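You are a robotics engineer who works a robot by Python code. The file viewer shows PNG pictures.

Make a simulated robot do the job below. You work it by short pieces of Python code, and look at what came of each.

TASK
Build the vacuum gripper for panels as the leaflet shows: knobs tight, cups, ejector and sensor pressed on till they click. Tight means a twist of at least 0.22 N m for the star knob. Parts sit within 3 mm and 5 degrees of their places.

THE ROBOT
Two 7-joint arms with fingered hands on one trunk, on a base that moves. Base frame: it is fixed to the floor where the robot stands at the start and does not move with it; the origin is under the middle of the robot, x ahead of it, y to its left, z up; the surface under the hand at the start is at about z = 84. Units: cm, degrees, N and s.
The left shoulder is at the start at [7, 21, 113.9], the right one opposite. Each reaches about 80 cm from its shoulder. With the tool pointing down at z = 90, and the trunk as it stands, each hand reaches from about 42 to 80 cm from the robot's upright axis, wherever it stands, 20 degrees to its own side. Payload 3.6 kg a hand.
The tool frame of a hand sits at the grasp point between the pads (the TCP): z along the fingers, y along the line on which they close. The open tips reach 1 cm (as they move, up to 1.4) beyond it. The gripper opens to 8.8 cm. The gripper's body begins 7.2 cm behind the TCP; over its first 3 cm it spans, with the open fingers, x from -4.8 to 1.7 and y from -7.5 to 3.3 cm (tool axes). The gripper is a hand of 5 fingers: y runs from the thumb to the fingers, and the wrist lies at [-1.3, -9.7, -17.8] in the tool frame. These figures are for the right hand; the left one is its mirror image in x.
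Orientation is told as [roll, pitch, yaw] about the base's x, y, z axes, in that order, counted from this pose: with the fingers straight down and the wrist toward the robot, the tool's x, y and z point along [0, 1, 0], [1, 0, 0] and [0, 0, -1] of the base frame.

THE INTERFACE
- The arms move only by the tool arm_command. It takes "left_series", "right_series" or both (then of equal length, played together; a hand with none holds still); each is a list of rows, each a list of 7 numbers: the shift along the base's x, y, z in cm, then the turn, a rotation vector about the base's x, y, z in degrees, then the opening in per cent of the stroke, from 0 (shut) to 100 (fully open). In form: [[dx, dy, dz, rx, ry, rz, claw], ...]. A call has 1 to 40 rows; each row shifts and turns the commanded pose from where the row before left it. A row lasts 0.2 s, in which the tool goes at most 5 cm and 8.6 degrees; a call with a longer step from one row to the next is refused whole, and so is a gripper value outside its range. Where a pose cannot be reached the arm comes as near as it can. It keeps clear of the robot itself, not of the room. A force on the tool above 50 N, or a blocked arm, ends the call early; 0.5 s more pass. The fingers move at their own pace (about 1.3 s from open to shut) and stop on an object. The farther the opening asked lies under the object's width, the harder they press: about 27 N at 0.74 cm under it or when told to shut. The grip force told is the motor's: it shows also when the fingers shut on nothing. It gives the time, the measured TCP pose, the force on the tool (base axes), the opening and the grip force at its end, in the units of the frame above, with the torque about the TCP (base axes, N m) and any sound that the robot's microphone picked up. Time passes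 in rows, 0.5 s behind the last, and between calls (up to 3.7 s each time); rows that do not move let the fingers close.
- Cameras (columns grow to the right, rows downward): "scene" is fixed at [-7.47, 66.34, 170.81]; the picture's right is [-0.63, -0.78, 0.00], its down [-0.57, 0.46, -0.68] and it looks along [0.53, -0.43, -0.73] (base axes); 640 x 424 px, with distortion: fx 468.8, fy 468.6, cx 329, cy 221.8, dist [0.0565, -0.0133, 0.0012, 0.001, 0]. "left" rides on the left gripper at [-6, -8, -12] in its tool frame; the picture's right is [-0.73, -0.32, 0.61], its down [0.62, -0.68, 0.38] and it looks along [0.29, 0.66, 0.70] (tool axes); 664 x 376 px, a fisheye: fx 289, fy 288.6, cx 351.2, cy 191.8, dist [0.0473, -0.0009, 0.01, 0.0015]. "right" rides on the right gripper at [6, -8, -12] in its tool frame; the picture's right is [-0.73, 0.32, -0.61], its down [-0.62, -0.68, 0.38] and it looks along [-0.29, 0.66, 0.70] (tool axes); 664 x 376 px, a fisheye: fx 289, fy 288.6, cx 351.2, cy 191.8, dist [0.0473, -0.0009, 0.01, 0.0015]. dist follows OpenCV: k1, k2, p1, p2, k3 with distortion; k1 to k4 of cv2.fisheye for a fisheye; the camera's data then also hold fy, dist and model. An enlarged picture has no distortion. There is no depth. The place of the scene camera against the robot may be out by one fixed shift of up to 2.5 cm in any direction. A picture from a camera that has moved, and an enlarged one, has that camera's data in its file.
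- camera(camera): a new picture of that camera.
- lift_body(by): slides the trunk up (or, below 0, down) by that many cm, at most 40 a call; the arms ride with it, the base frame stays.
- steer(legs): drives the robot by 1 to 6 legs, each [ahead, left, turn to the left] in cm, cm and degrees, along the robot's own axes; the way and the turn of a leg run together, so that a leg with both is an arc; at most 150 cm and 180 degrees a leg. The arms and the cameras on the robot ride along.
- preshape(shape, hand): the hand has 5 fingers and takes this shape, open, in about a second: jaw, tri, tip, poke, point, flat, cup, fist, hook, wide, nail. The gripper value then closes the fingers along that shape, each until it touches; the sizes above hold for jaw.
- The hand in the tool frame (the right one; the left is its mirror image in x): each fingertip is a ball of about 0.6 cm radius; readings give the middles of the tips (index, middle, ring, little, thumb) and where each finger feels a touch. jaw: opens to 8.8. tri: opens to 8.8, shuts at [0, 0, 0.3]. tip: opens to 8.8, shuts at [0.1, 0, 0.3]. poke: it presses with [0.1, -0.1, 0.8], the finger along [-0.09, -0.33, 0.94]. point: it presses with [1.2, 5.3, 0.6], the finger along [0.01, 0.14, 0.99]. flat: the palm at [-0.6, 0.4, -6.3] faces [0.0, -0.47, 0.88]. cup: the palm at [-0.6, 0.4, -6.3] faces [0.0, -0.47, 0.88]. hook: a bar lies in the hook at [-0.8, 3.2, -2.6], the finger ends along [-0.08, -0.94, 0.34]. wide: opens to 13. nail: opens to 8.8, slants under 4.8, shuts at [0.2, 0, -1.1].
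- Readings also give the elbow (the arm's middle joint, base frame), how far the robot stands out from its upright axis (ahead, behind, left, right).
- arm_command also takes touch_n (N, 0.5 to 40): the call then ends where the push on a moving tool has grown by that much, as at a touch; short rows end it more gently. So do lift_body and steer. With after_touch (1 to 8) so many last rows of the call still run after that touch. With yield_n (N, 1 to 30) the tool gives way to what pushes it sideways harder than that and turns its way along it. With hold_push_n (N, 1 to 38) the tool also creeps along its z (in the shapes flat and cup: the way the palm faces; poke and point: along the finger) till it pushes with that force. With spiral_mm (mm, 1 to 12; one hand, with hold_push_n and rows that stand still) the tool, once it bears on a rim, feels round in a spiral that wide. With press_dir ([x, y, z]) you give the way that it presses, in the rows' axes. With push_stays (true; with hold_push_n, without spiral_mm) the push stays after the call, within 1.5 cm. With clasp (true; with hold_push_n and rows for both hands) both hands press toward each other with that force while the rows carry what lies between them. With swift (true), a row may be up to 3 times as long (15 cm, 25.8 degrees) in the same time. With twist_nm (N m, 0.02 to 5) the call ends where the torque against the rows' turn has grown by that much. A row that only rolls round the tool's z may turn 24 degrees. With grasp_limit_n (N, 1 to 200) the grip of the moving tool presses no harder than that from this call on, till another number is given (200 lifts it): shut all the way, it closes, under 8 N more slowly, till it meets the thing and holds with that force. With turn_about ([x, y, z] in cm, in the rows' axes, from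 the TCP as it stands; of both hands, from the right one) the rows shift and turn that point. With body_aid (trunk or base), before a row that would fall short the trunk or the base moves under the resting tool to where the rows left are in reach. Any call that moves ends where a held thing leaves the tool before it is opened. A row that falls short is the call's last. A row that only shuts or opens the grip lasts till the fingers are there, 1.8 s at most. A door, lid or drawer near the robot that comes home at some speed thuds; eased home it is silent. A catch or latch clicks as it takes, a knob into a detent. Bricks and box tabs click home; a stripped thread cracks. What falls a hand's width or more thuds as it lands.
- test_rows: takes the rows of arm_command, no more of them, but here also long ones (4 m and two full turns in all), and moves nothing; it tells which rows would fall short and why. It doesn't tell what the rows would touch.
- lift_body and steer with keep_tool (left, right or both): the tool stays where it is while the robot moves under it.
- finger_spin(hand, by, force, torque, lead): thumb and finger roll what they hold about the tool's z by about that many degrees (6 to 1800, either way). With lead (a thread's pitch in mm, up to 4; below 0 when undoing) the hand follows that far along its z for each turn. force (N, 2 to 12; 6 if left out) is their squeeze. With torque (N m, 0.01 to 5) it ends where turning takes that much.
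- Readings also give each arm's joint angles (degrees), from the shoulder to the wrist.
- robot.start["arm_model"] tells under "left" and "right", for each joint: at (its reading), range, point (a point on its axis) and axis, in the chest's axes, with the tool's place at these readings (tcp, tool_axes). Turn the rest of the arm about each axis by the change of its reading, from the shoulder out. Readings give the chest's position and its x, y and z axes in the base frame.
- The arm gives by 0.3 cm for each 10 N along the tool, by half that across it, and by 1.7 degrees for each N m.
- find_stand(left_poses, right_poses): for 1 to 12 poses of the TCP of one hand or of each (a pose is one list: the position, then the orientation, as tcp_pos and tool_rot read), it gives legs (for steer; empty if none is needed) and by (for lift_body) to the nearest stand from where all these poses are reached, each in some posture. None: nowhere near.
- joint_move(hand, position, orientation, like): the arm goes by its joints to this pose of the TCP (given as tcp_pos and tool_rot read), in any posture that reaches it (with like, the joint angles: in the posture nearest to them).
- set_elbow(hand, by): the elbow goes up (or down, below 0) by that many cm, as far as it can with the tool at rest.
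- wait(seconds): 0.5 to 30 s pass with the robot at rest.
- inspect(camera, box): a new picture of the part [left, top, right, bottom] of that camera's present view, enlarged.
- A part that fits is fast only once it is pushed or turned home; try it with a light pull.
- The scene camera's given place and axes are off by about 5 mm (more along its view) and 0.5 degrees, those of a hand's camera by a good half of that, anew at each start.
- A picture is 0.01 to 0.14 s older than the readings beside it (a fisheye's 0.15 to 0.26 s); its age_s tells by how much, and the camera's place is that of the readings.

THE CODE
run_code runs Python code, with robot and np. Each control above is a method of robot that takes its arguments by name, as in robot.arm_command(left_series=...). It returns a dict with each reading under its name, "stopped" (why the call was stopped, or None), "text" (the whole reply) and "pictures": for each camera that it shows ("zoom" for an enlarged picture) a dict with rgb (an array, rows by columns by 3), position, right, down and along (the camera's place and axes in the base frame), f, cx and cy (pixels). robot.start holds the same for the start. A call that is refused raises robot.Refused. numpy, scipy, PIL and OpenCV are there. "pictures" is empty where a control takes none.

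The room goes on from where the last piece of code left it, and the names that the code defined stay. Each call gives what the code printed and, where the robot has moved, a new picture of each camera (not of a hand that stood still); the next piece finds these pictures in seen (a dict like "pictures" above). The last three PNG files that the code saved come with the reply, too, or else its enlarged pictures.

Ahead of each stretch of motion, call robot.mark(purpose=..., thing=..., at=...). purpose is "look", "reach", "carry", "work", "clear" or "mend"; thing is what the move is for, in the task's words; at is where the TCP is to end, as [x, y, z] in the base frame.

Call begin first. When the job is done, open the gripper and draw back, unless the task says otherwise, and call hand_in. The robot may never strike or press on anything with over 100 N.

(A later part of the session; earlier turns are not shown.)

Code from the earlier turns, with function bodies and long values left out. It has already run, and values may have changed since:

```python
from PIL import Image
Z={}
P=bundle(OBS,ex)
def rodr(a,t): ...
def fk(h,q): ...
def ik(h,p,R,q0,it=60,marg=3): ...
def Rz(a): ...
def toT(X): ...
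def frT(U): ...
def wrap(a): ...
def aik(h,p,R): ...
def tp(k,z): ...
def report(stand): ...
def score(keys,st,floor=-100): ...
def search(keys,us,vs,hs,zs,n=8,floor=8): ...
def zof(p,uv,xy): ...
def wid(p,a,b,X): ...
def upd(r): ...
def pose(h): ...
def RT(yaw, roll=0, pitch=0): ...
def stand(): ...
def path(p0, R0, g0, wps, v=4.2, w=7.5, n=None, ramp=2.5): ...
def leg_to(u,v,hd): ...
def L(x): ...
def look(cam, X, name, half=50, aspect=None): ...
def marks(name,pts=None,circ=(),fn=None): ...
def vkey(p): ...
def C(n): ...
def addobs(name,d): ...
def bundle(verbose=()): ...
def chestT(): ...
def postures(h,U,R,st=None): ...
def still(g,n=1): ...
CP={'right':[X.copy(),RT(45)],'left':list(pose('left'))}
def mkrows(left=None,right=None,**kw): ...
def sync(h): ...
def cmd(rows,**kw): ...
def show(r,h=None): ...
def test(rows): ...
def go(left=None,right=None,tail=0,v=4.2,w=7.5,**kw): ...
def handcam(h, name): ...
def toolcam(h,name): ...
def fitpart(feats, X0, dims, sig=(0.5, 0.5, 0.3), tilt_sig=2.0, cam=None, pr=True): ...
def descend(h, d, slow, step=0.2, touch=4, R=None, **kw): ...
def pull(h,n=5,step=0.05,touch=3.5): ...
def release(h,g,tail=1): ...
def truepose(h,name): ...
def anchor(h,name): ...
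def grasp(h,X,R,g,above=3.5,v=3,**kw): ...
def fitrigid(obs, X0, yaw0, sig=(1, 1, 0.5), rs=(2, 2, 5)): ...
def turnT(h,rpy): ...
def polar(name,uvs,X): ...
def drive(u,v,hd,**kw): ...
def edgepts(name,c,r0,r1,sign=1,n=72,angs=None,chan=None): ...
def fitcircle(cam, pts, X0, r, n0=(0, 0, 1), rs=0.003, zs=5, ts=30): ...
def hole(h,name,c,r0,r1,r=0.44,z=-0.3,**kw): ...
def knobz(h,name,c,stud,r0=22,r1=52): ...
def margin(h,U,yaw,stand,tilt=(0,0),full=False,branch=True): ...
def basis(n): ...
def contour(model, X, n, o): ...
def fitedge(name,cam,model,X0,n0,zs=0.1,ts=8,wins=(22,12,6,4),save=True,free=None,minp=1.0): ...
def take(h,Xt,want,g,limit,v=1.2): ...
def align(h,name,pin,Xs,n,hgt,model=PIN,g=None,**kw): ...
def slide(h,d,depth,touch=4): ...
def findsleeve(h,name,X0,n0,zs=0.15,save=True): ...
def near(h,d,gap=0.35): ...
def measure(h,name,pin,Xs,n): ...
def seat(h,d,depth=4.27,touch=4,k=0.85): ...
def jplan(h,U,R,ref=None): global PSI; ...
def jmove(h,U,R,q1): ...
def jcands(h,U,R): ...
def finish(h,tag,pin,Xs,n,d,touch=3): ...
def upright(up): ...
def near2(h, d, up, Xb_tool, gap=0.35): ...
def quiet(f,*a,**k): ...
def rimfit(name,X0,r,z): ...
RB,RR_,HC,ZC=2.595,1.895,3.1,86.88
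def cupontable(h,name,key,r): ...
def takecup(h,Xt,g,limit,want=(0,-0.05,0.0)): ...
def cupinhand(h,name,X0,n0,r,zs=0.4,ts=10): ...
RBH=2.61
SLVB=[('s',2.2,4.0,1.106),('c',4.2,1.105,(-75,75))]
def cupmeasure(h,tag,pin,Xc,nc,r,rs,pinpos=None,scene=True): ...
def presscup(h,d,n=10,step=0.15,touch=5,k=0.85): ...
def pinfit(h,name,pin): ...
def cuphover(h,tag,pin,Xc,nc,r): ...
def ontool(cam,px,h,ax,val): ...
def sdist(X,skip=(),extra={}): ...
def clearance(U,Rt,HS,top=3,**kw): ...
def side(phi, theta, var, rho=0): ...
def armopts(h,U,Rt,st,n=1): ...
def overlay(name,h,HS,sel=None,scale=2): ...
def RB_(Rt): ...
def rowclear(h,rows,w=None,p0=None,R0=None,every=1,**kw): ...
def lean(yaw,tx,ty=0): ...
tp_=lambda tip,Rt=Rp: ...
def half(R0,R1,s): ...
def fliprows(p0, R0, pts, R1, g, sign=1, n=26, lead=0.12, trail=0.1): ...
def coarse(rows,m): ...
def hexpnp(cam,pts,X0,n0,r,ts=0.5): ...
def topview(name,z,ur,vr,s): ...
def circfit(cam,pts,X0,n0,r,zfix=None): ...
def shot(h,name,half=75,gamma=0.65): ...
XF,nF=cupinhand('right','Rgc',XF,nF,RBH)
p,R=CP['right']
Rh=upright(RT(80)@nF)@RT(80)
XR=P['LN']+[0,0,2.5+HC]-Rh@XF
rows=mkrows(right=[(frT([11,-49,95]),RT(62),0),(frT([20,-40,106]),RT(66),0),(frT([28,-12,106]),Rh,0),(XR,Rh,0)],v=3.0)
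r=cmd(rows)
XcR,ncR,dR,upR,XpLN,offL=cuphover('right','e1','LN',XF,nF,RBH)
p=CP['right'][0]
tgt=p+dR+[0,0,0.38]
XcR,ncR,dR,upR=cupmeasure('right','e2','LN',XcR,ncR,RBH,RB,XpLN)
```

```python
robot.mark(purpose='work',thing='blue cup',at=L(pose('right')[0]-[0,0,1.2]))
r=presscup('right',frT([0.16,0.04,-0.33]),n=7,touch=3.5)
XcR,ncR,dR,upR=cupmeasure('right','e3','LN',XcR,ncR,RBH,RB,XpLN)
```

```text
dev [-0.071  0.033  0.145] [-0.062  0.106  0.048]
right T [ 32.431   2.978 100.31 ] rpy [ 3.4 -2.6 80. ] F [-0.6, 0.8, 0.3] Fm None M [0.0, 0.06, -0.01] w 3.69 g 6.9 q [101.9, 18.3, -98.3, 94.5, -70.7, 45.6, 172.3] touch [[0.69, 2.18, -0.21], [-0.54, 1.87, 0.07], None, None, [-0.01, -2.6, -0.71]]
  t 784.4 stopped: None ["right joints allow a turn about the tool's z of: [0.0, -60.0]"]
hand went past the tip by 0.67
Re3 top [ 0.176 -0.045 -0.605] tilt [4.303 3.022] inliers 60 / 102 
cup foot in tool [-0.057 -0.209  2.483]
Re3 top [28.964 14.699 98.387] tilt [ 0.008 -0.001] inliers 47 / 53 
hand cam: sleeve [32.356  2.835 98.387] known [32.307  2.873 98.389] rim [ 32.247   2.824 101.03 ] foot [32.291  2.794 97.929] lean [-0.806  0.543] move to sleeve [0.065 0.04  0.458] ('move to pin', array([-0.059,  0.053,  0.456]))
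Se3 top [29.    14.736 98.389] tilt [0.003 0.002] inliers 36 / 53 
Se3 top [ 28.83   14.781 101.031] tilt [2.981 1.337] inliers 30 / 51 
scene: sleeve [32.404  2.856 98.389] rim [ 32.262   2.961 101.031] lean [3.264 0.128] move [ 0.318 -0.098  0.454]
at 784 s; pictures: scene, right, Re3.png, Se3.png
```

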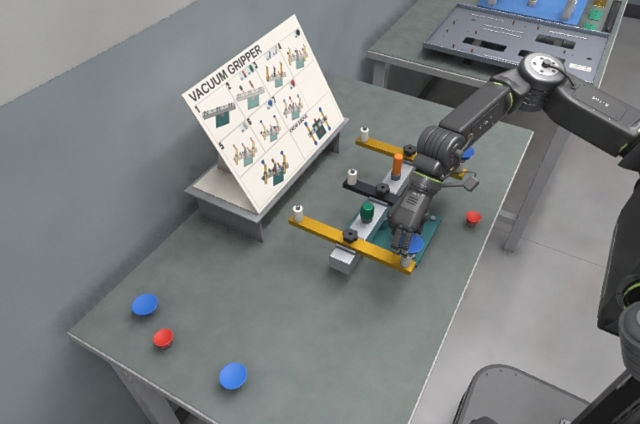

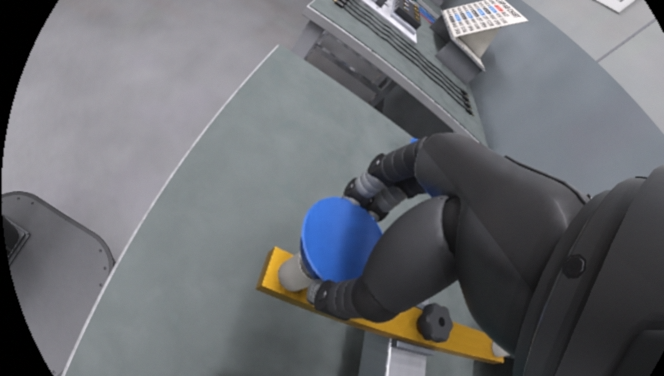

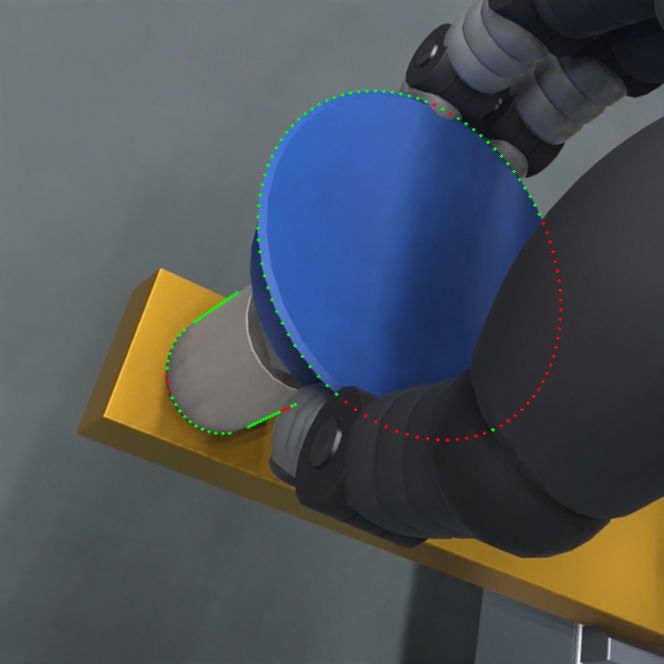

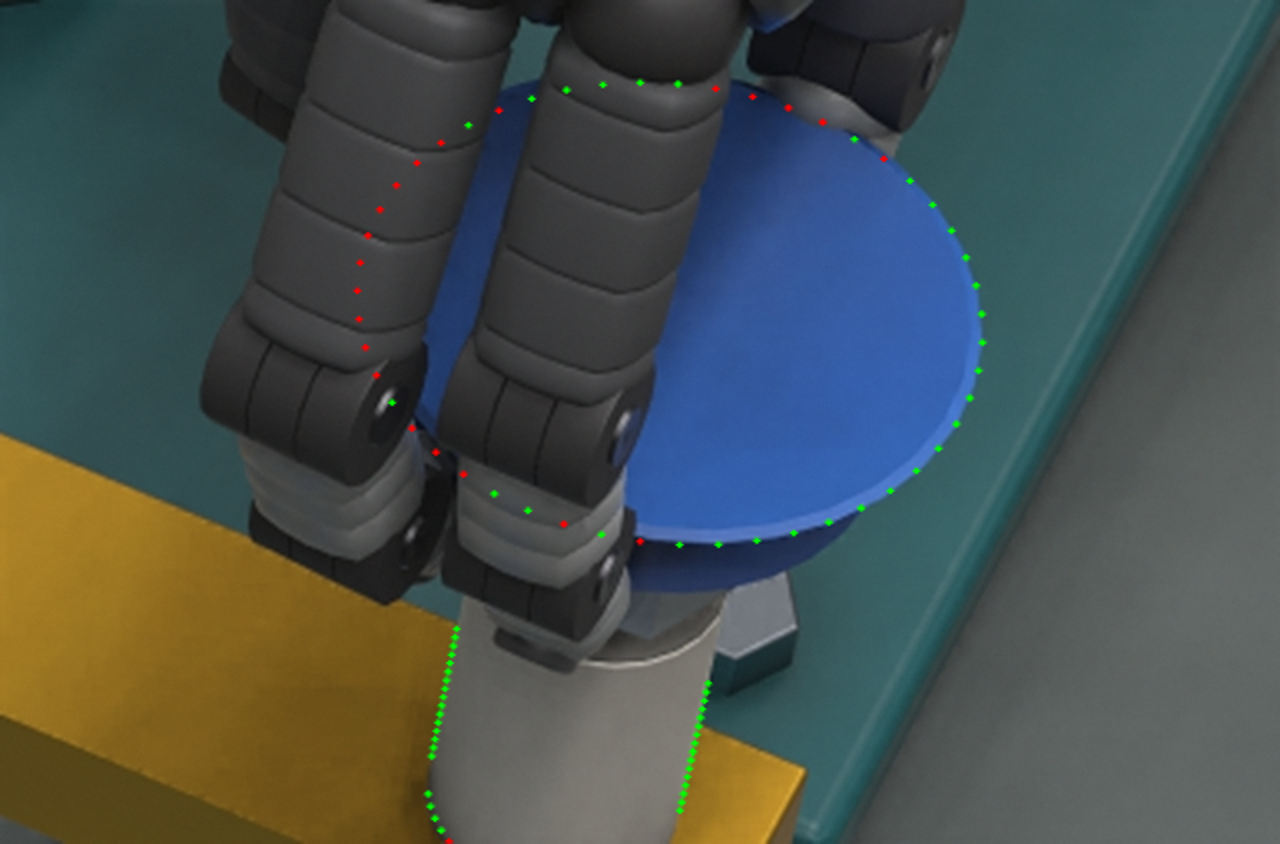

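```python
r=cmd({'right_series':[[0,0,-0.15,0,0,0,0]]*2+[[0,0,-0.1,0,0,0,0]]*6},grasp_limit_n=26,touch_n=9);print(r['right_fingertips'])
XcR,ncR,dR,upR=cupmeasure('right','e4','LN',XcR+[0.1,0,-0.35],ncR,RBH,RB,XpLN)
```

```text
dev [0.002 0.002 0.499] [0.268 0.043 0.032]
right T [32.487  2.956 99.8  ] rpy [ 3.3 -2.9 80. ] F [0.0, 0.0, 5.9] Fm None M [0.09, 0.01, 0.03] w 3.18 g 25.8 q [101.3, 18.4, -98.7, 94.7, -71.3, 44.7, 172.1] touch [[0.71, 2.12, -0.1], [-0.47, 1.92, 0.23], None, None, [-0.08, -2.26, -0.67]]
  t 786.3 stopped: None ["right joints allow a turn about the tool's z of: [0.0, -60.0]"]
[[0.67, 2.18, 0.28], [-0.73, 2.08, 0.28], [-2.18, -0.43, -5.51], [-3.13, -0.38, -5.89], [0.02, -2.33, 0.26]]
Re4 top [ 0.29  -0.182 -1.099] tilt [2.991 5.878] inliers 55 / 102 
cup foot in tool [ 0.128 -0.5    1.982]
Re4 top [28.904 14.781 98.389] tilt [0.001 0.002] inliers 47 / 53 
hand cam: sleeve [32.332  2.933 98.389] known [32.307  2.873 98.389] rim [ 32.114   2.733 100.947] foot [32.07   2.575 97.85 ] lean [0.809 2.933] move to sleeve [0.262 0.359 0.539] ('move to pin', array([0.162, 0.273, 0.535]))
Se4 top [29.001 14.722 98.389] tilt [0.004 0.003] inliers 35 / 53 
Se4 top [ 28.875  14.679 100.947] tilt [-8.245  8.619] inliers 22 / 51 
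scene: sleeve [32.399  2.843 98.389] rim [ 32.266   2.85  100.947] lean [-4.435 11.073] move [-0.107  0.592  0.476]
at 786 s; pictures: scene, right, Re4.png, Se4.png
```

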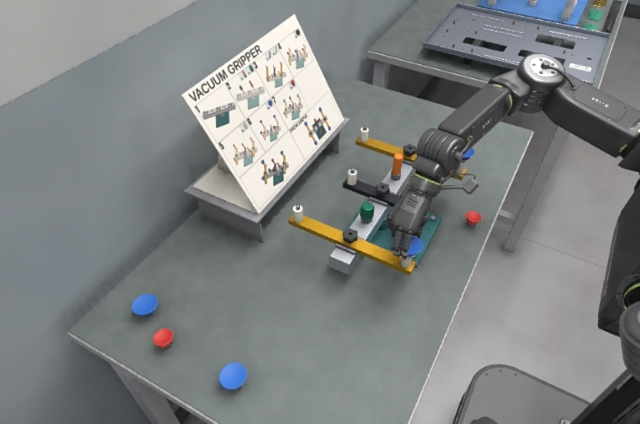

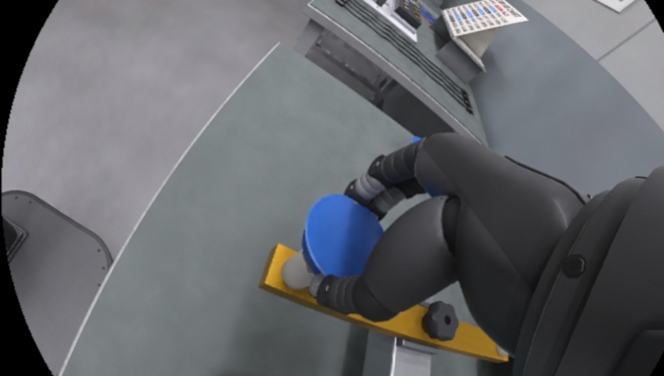

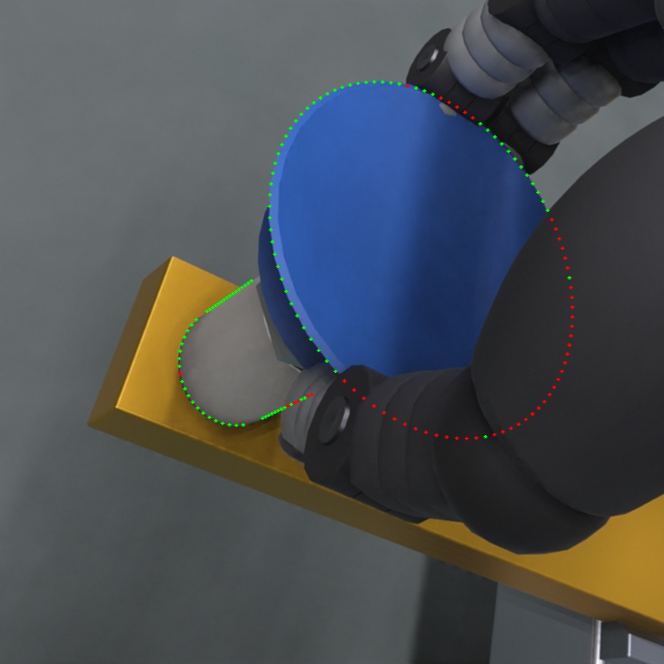

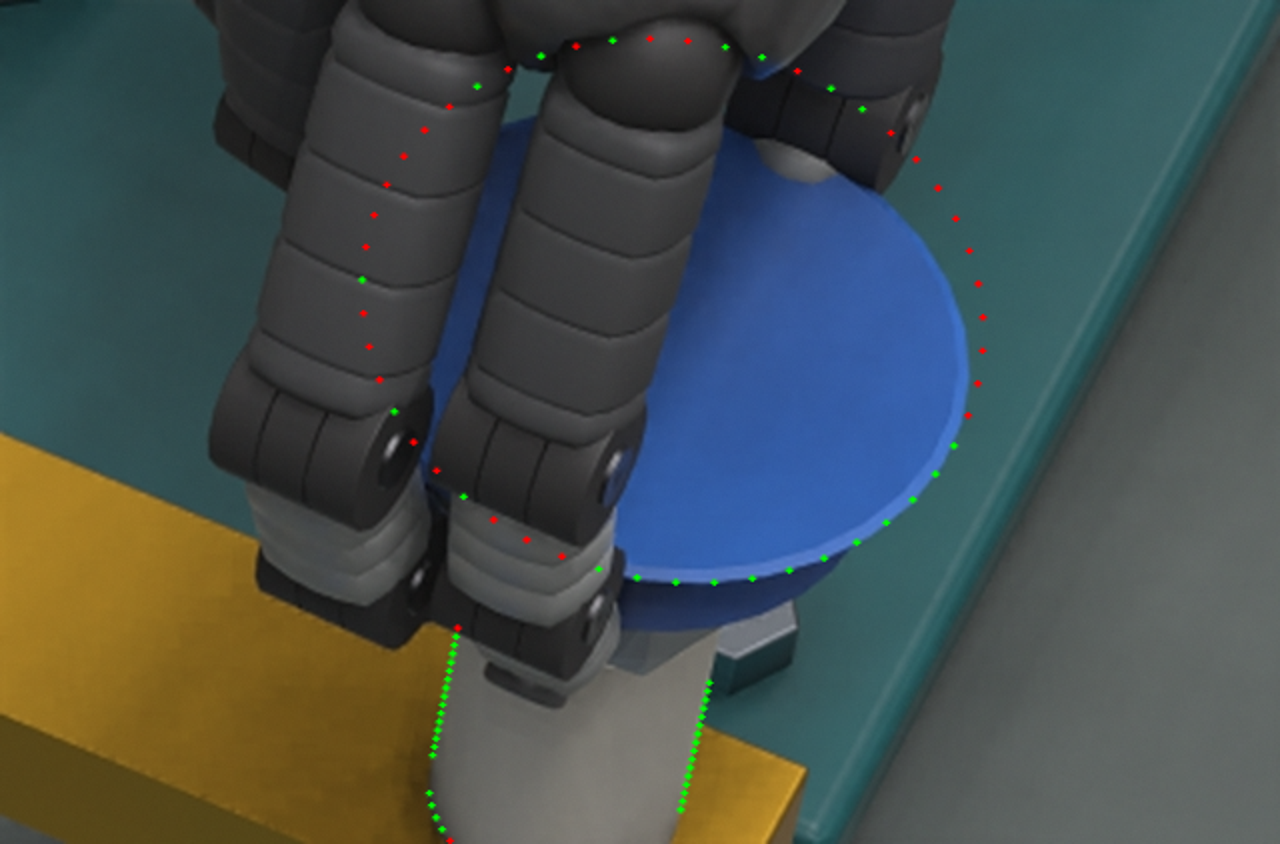

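```python
r=upd(robot.wait(seconds=0.5));show(r,'right');print(r['text'].split('\n')[-2:])
look('right',P['LN']-[0,0,0.8],'Re5',32);Image.fromarray(Z['Re5']['rgb']).save('Re5.png')
look('scene',P['LN']-[0,0,0.3],'Se5',14);Image.fromarray(Z['Se5']['rgb']).resize((1280,848),Image.LANCZOS).save('Se5.png')
look('left',P['LN'],'Le5',25);Image.fromarray(Z['Le5']['rgb']).save('Le5.png')
```

```text
right T [32.5    2.962 99.79 ] rpy [ 3.3 -2.9 80. ] F [-0.4, 0.0, 7.2] Fm [-0.48, 0.42, 7.15] M [0.05, 0.03, -0.03] w 3.17 g 25.9 q [101.2, 18.3, -98.7, 94.6, -71.3, 44.7, 172.0] touch [[0.67, 2.08, -0.08], [-0.57, 1.98, 0.16], None, None, [-0.04, -2.19, -0.52]]
  t 786.8 stopped: None []
['chest position: [-10.24, -11.97, 113.96]', 'chest axes: [[0.9278, 0.3732, -0.0006], [-0.3732, 0.9278, -0.0012], [0.0001, 0.0013, 1.0]]']
at 787 s; pictures: scene, Re5.png, Se5.png, Le5.png
```

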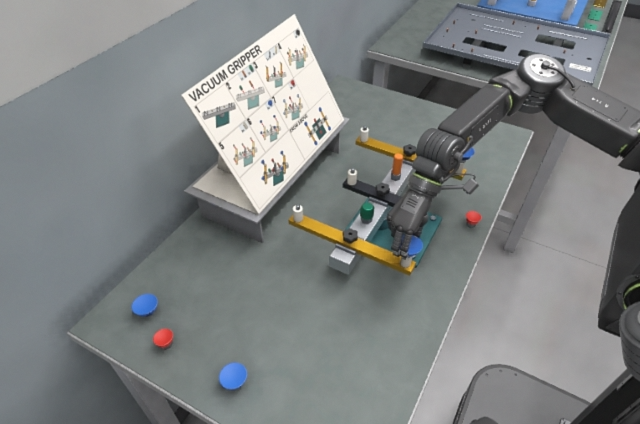

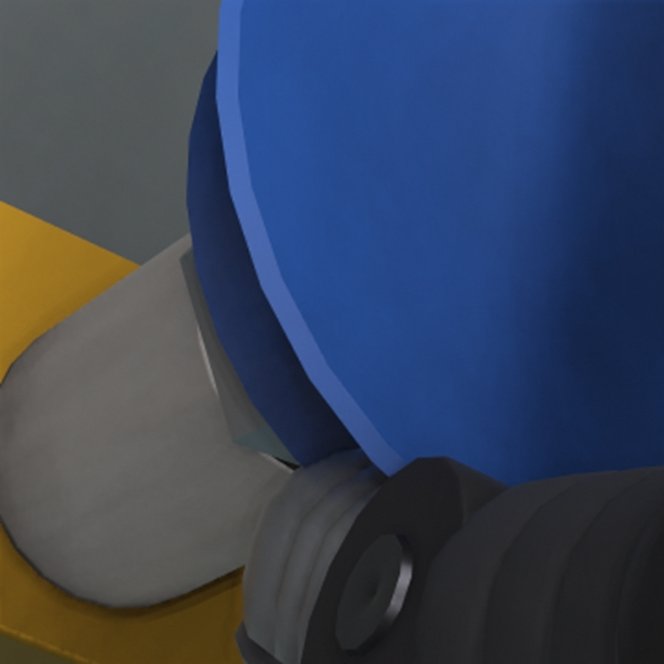

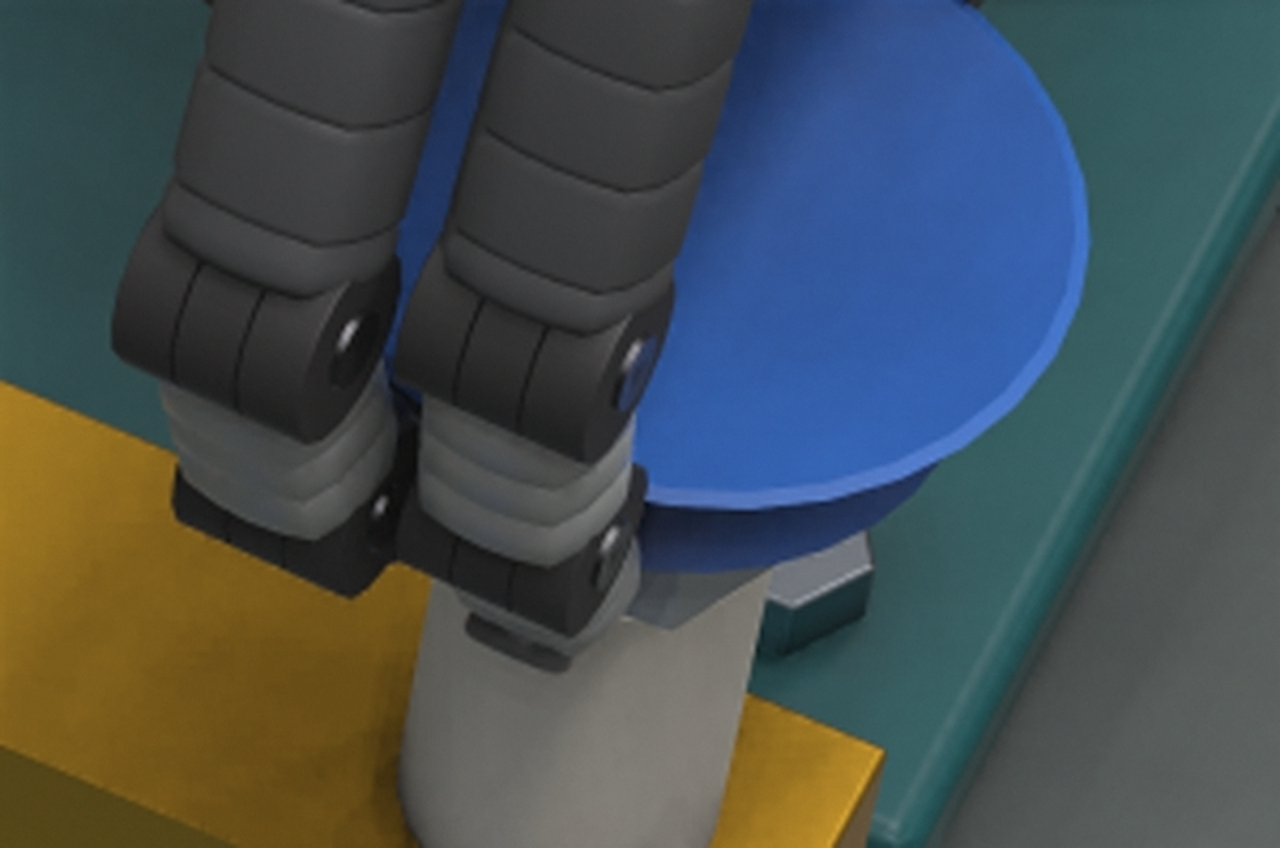

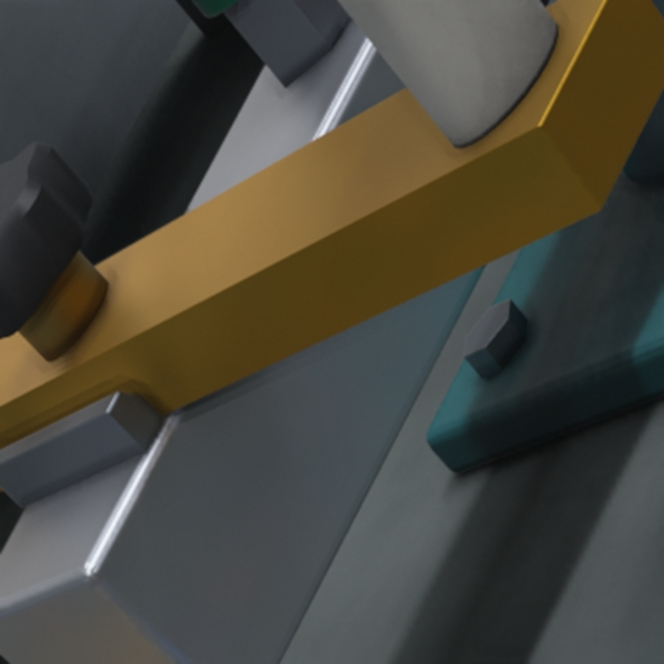

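```python
look('right',pose('right')[0]-[0,0,1.5],'Re6',80);handcam('right','Re6');cam=C('Re6');pt,Rt=truepose('right','Re6')
Xs,_=fitedge('Re6',cam,SLVB,P['LN'],(0,0,1),zs=0.01,ts=0.05,wins=(10,6,4),save=False);top=pt+Rt@XcR;o=np.array(cam['position'])
for z in(100.6,100.7,100.8,100.9):
    X0=o+(top-o)*(z-o[2])/(top[2]-o[2]);X,n=fitedge('Re6',cam,[('c',0,RBH,(0,360)),('c',0,RBH,(3.5,363.5))],X0,(0,0,1),zs=0.002,ts=10,wins=(8,5,4,3));print('   rim-sleeve',toT(X-Xs),'lean',np.degrees(toT(n))[:2],'foot',toT(X-HC*n-Xs))
look('scene',P['LN']+[0,0,1.2],'Se6',30);cs=C('Se6');Xq,_=fitedge('Se6',cs,SLVB,P['LN'],(0,0,1),zs=0.01,ts=0.05,wins=(14,8,5,4),save=False)
X,n=fitedge('Se6',cs,[('c',0,RB,(0,140)),('c',0,RB,(3,143))],Xq+[0,0,2.3],(0,0,1),zs=0.002,ts=1,wins=(14,8,5,4));print('   rim-sleeve',toT(X-Xq))
```

```text
Re6 top [28.89  14.771 98.391] tilt [0.002 0.   ] inliers 47 / 53 
Re6 top [ 28.816  14.826 100.6  ] tilt [0.199 0.965] inliers 56 / 102 
   rim-sleeve [-0.048  0.078  2.209] lean [0.544 0.821] foot [-0.078  0.034 -0.89 ]
Re6 top [ 28.808  14.741 100.7  ] tilt [0.158 1.516] inliers 56 / 102 
   rim-sleeve [-0.087  0.003  2.309] lean [0.713 1.348] foot [-0.126 -0.07  -0.79 ]
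Re6 top [ 28.801  14.656 100.8  ] tilt [0.078 2.121] inliers 57 / 102 
   rim-sleeve [-0.126 -0.074  2.409] lean [0.864 1.938] foot [-0.173 -0.179 -0.689]
Re6 top [ 28.794  14.568 100.9  ] tilt [0.159 2.625] inliers 55 / 102 
   rim-sleeve [-0.165 -0.152  2.509] lean [1.126 2.377] foot [-0.226 -0.281 -0.588]
Se6 top [28.99  14.744 98.389] tilt [0.01  0.007] inliers 40 / 53 
Se6 top [ 28.85   14.87  100.689] tilt [0.082 1.279] inliers 40 / 40 
   rim-sleeve [-0.082  0.17   2.3  ]
at 787 s; pictures: Re6.png, Se6.png
```

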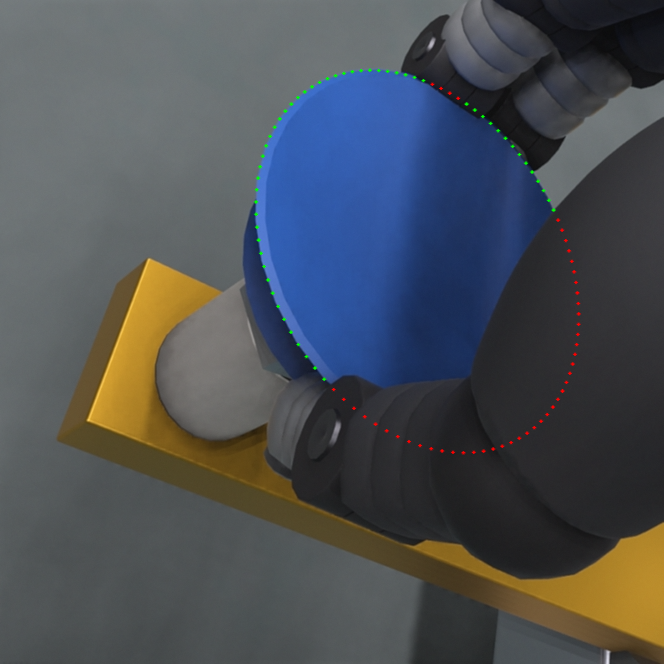

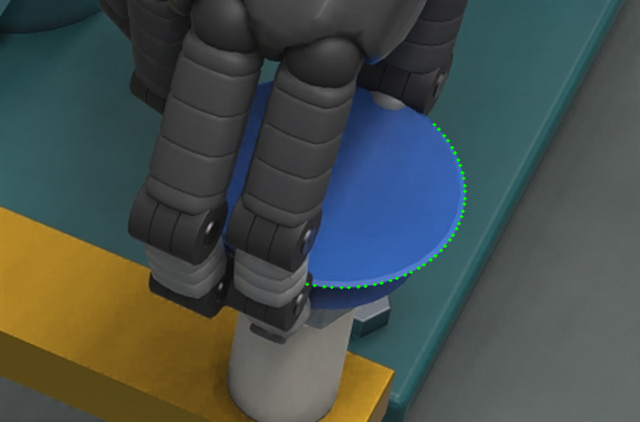

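```python
dd=frT([0.02,-0.05,-0.08]);CP['right'][0]=CP['right'][0]
r=cmd({'right_series':[L([*dd,0,0,0,0])]+[[0,0,-0.08,0,0,0,0]]*3+still(0,1)},touch_n=8);print(r['right_fingertips'])
look('right',pose('right')[0]-[0,0,1.5],'Re7',80);Image.fromarray(Z['Re7']['rgb']).save('Re7.png')
```

```text
dev [-0.071 -0.045  0.464] [0.103 0.012 0.124]
right T [32.437  2.858 99.57 ] rpy [ 3.3 -2.8 80.1] F [0.2, -1.8, 10.5] Fm None M [0.06, -0.03, 0.02] w 3.16 g 26.0 q [101.1, 18.3, -98.8, 94.6, -71.4, 44.5, 172.1] touch [[0.62, 2.03, 0.02], [-0.57, 1.8, 0.24], None, None, [0.02, -2.17, -0.48]]
  t 787.9 stopped: None ["right joints allow a turn about the tool's z of: [0.0, -60.0]"]
[[0.67, 2.18, 0.28], [-0.73, 2.08, 0.28], [-2.18, -0.43, -5.51], [-3.13, -0.38, -5.89], [0.02, -2.33, 0.26]]
at 788 s; pictures: scene, Re7.png
```

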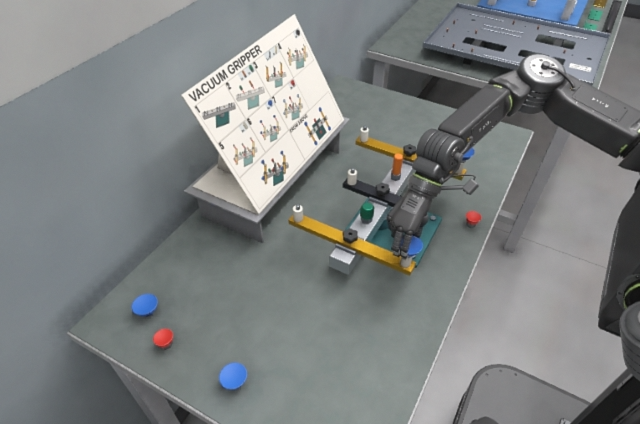

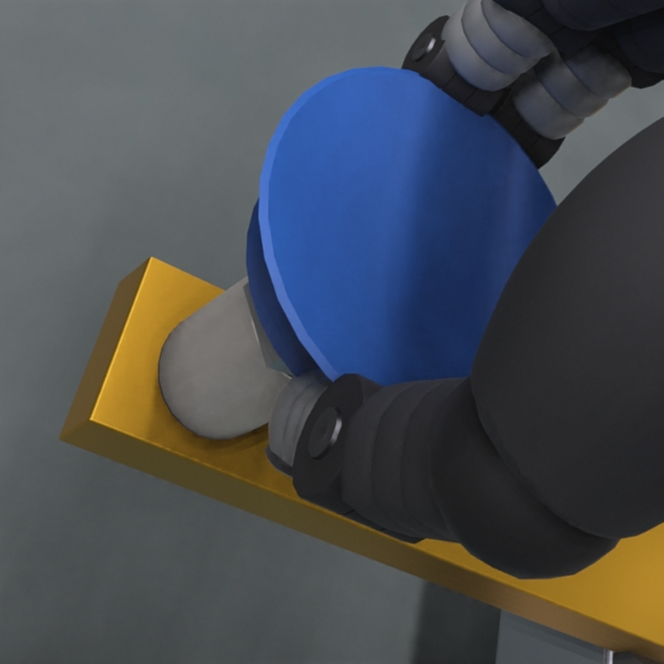

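```python
r=cmd({'right_series':[[0,0,0.15,0,0,0,0]]*3+[[0,0,0.06,0,0,0,0]]*3+still(0,2)});print(r['right_fingertips'])
look('right',pose('right')[0]-[0,0,1.5],'Re8',80);handcam('right','Re8');Image.fromarray(Z['Re8']['rgb']).save('Re8.png')
look('scene',P['LN']-[0,0,0.3],'Se8',14);Image.fromarray(Z['Se8']['rgb']).resize((1280,848),Image.LANCZOS).save('Se8.png')
```

```text
dev [-0.005 -0.128 -0.102] [-0.139  0.065 -0.003]
right T [32.485  2.763 99.75 ] rpy [ 3.4 -2.6 80. ] F [0.0, 0.3, -0.1] Fm [-0.18, 0.24, 0.5] M [0.03, 0.01, 0.01] w 3.11 g 25.9 q [101.3, 18.3, -98.7, 94.6, -71.2, 45.0, 172.0] touch [[0.66, 2.1, 0.06], [-0.55, 1.8, 0.19], None, None, [-0.06, -2.2, -0.49]]
  t 789.8 stopped: None ["right joints allow a turn about the tool's z of: [0.0, -60.0]"]
[[0.67, 2.18, 0.28], [-0.73, 2.08, 0.28], [-2.18, -0.43, -5.51], [-3.13, -0.38, -5.89], [0.02, -2.33, 0.26]]
at 790 s; pictures: scene, Re8.png, Se8.png
```

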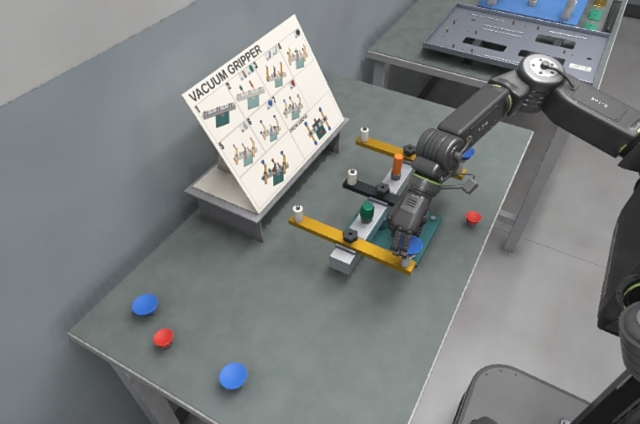

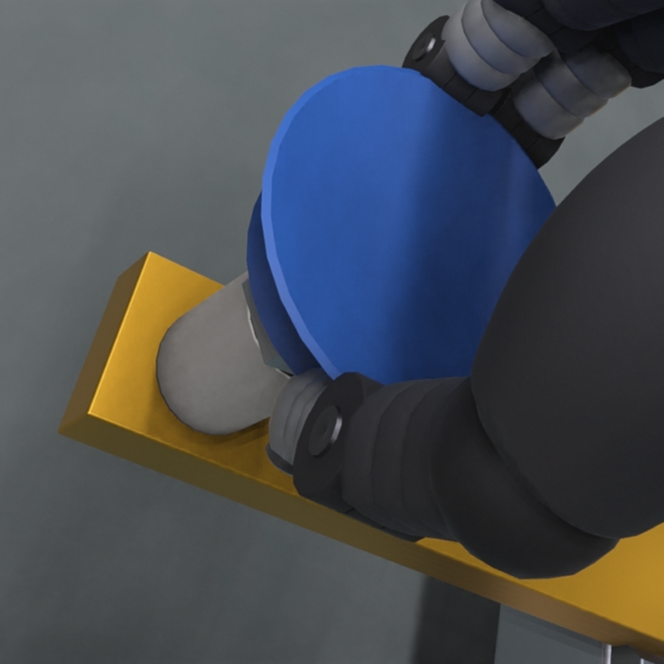

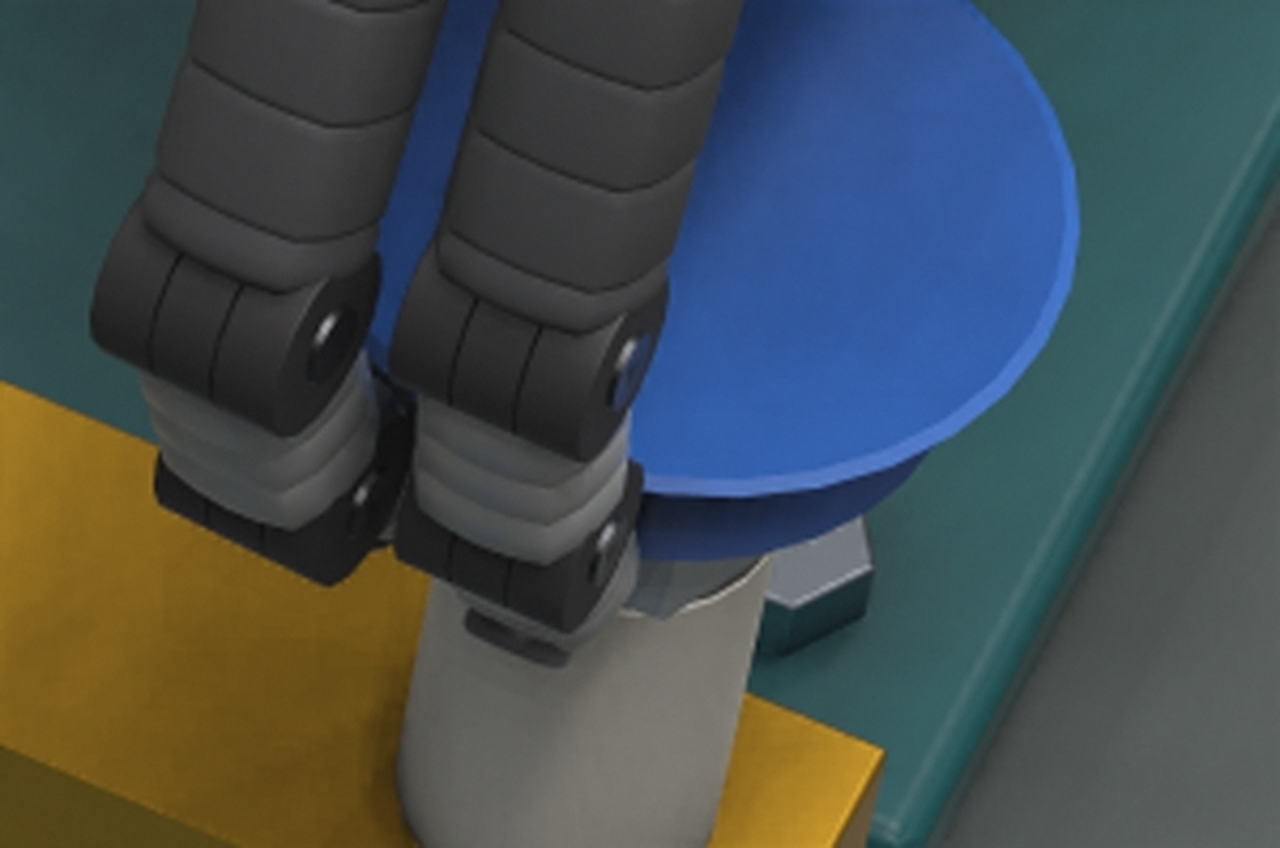

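```python
z0=pose('right')[0][2]
r=cmd({'right_series':[[0,0,0.05,0,0,0,0]]*8+[[0,0,0.12,0,0,0,0]]*6+still(0,1)},touch_n=4,grasp_limit_n=10);print('rose',r['right_tcp_pos'][2]-z0,r['right_fingertips'])
XcR,ncR,dR,upR=cupmeasure('right','e9','LN',np.array([0.2,-0.05,-0.85]),np.array([0.055,0.05,-1.]),RBH,RB,XpLN)
```

```text
dev [-0.013 -0.039 -0.157] [-0.182 -0.069 -0.007]
right T [ 32.476   2.821 100.79 ] rpy [ 3.3 -2.5 80. ] F [-0.1, -1.0, -0.3] Fm None M [0.01, -0.02, 0.0] w 3.34 g 10.1 q [102.2, 18.3, -98.0, 94.4, -70.3, 46.0, 172.1] touch [[0.72, 1.88, -0.04], [-0.68, 1.7, 0.02], None, None, [0.04, -2.44, -0.63]]
  t 793.0 stopped: None ["right joints allow a turn about the tool's z of: [0.0, -60.0]"]
rose 1.0400000000000063 [[0.79, 2.26, 0.31], [-0.66, 2.0, 0.28], [-2.18, -0.43, -5.51], [-3.13, -0.38, -5.89], [0.0, -2.47, 0.2]]
Re9 top [ 0.272 -0.226 -1.072] tilt [2.751 4.434] inliers 55 / 102 
cup foot in tool [ 0.123 -0.466  2.024]
Re9 top [29.083 14.706 98.391] tilt [ 0.01  -0.004] inliers 51 / 53 
hand cam: sleeve [32.469  2.798 98.391] known [32.307  2.873 98.389] rim [ 32.324   2.603 101.855] foot [32.272  2.514 98.748] lean [0.967 1.641] move to sleeve [ 0.197  0.284 -0.357] ('move to pin', array([-0.04 ,  0.334, -0.364]))
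Se9 top [29.044 14.643 98.389] tilt [0.002 0.001] inliers 37 / 53 
Se9 top [ 28.985  14.57  101.853] tilt [-5.445  5.407] inliers 20 / 51 
scene: sleeve [32.409  2.754 98.389] rim [ 32.328   2.707 101.853] lean [-3.036  7.048] move [-0.083  0.428 -0.383]
at 793 s; pictures: scene, right, Re9.png, Se9.png
```

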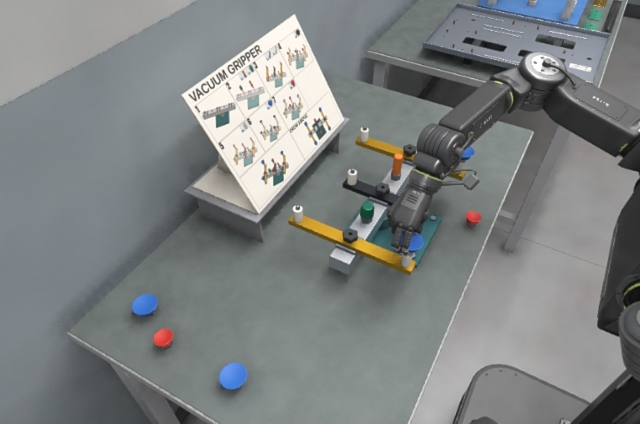

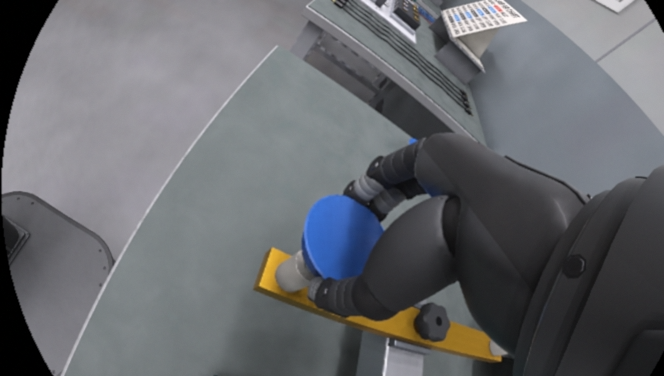

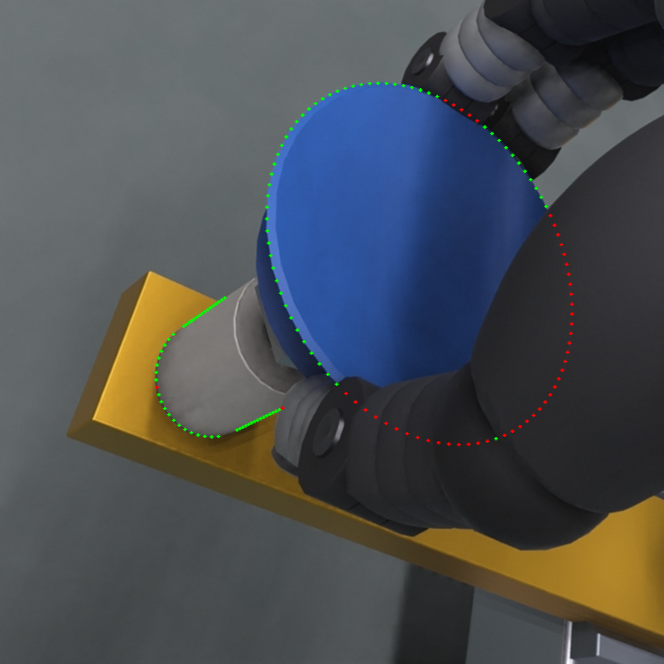

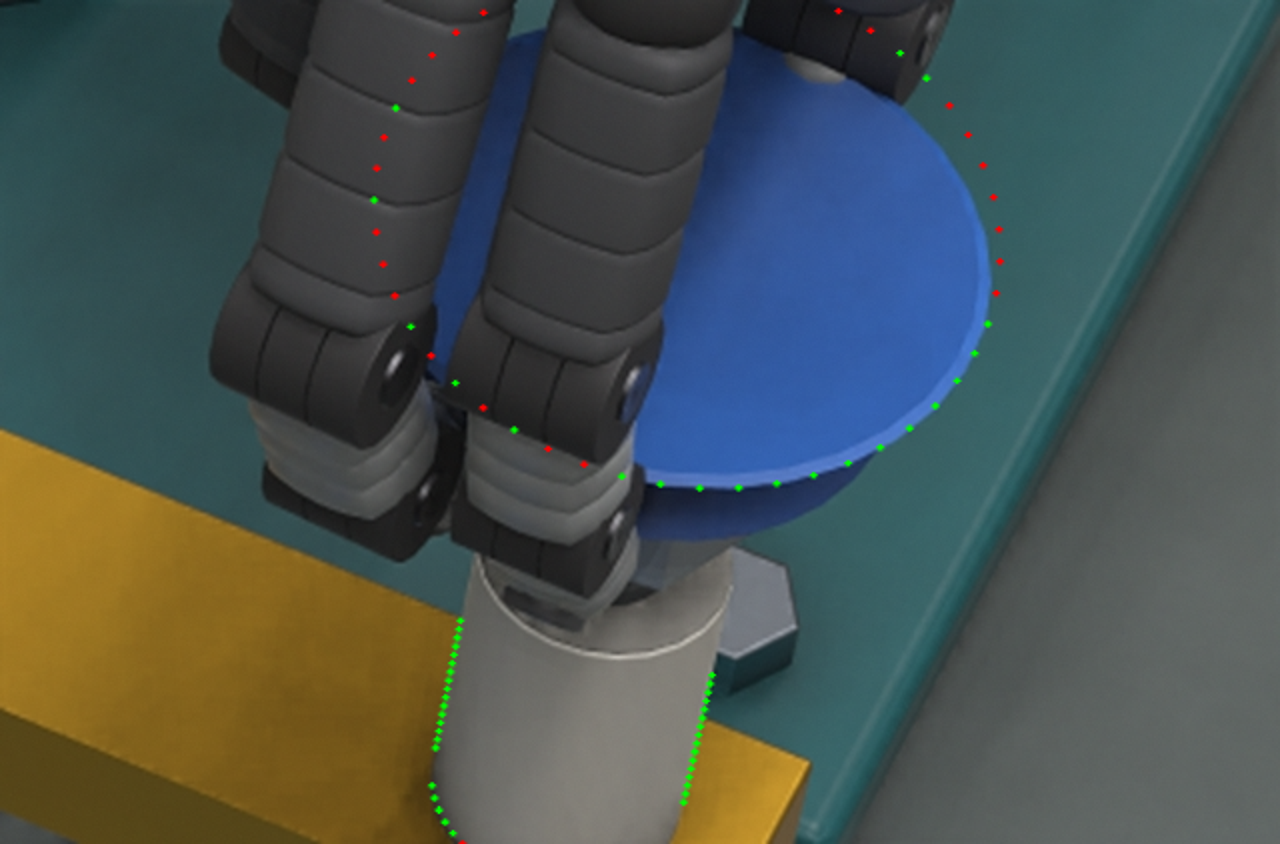

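```python
p=CP['right'][0];robot.mark(purpose='work',thing='blue cup',at=L(p+[0,0,2.2]))
go(right=[(p+[0,0,2.2],None,None)],v=0.8,tail=1)
XcR,ncR,dR,upR,XpLN,offL=cuphover('right','ea','LN',np.array([0.2,-0.1,-0.9]),np.array([0.05,0.06,-1.]),RBH)
look('scene',P['LN']+[0,0,2.0],'Sea',30);cs=C('Sea');Xq,_=fitedge('Sea',cs,SLVB,P['LN'],(0,0,1),zs=0.01,ts=0.05,wins=(14,8,5,4),save=False)
pt,Rt=truepose('right','Reac');top=pt+Rt@XcR
X,n=fitedge('Sea',cs,[('c',0,RB,(0,140)),('c',0,RB,(3,143))],top+Xq-XpLN+offL,upR,zs=0.002,ts=1,wins=(14,8,5,4));print('scene rim-sleeve',toT(X-Xq),'hand rim-sleeve',toT(top-XpLN+offL))
```

```text
test: 7 ['every row is in reach']
dev [ 0.057 -0.077 -0.177] [-0.136 -0.052 -0.005]
right T [ 32.542   2.772 102.93 ] rpy [ 3.3 -2.5 80. ] F [0.1, 0.0, -0.5] Fm None M [0.0, 0.03, -0.01] w 3.34 g 9.6 q [103.9, 18.5, -96.3, 93.8, -68.4, 48.3, 171.8] touch [[0.67, 1.91, -0.02], [-0.57, 1.65, 0.17], None, None, [0.0, -2.39, -0.76]]
  t 794.6 stopped: None ["right joints allow a turn about the tool's z of: [0.0, -50.0]"]
Reap top [28.937 14.664 98.395] tilt [ 0.026 -0.073] inliers 80 / 81 
Reap top [28.885 14.656 98.397] tilt [ 0.012 -0.005] inliers 88 / 103 
sleeve [32.319  2.812 98.395] pin [32.267  2.824 98.397] known [32.307  2.873 98.389]
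Reac top [ 0.216 -0.091 -0.894] tilt [2.888 3.45 ] inliers 53 / 102 
cup foot in tool [ 0.06  -0.278  2.206]
foot [ 32.227   2.605 100.78 ] lean [0.683 0.758] move [ 0.04   0.22  -2.383]
Sea top [29.082 14.596 98.389] tilt [0. 0.] inliers 35 / 53 
Sea top [ 29.001  14.606 103.883] tilt [0.394 0.258] inliers 39 / 40 
scene rim-sleeve [-0.072  0.04   5.494] hand rim-sleeve [-0.054 -0.167  5.494]
at 795 s; pictures: scene, right, Reap.png, Reac.png, Sea.png
```

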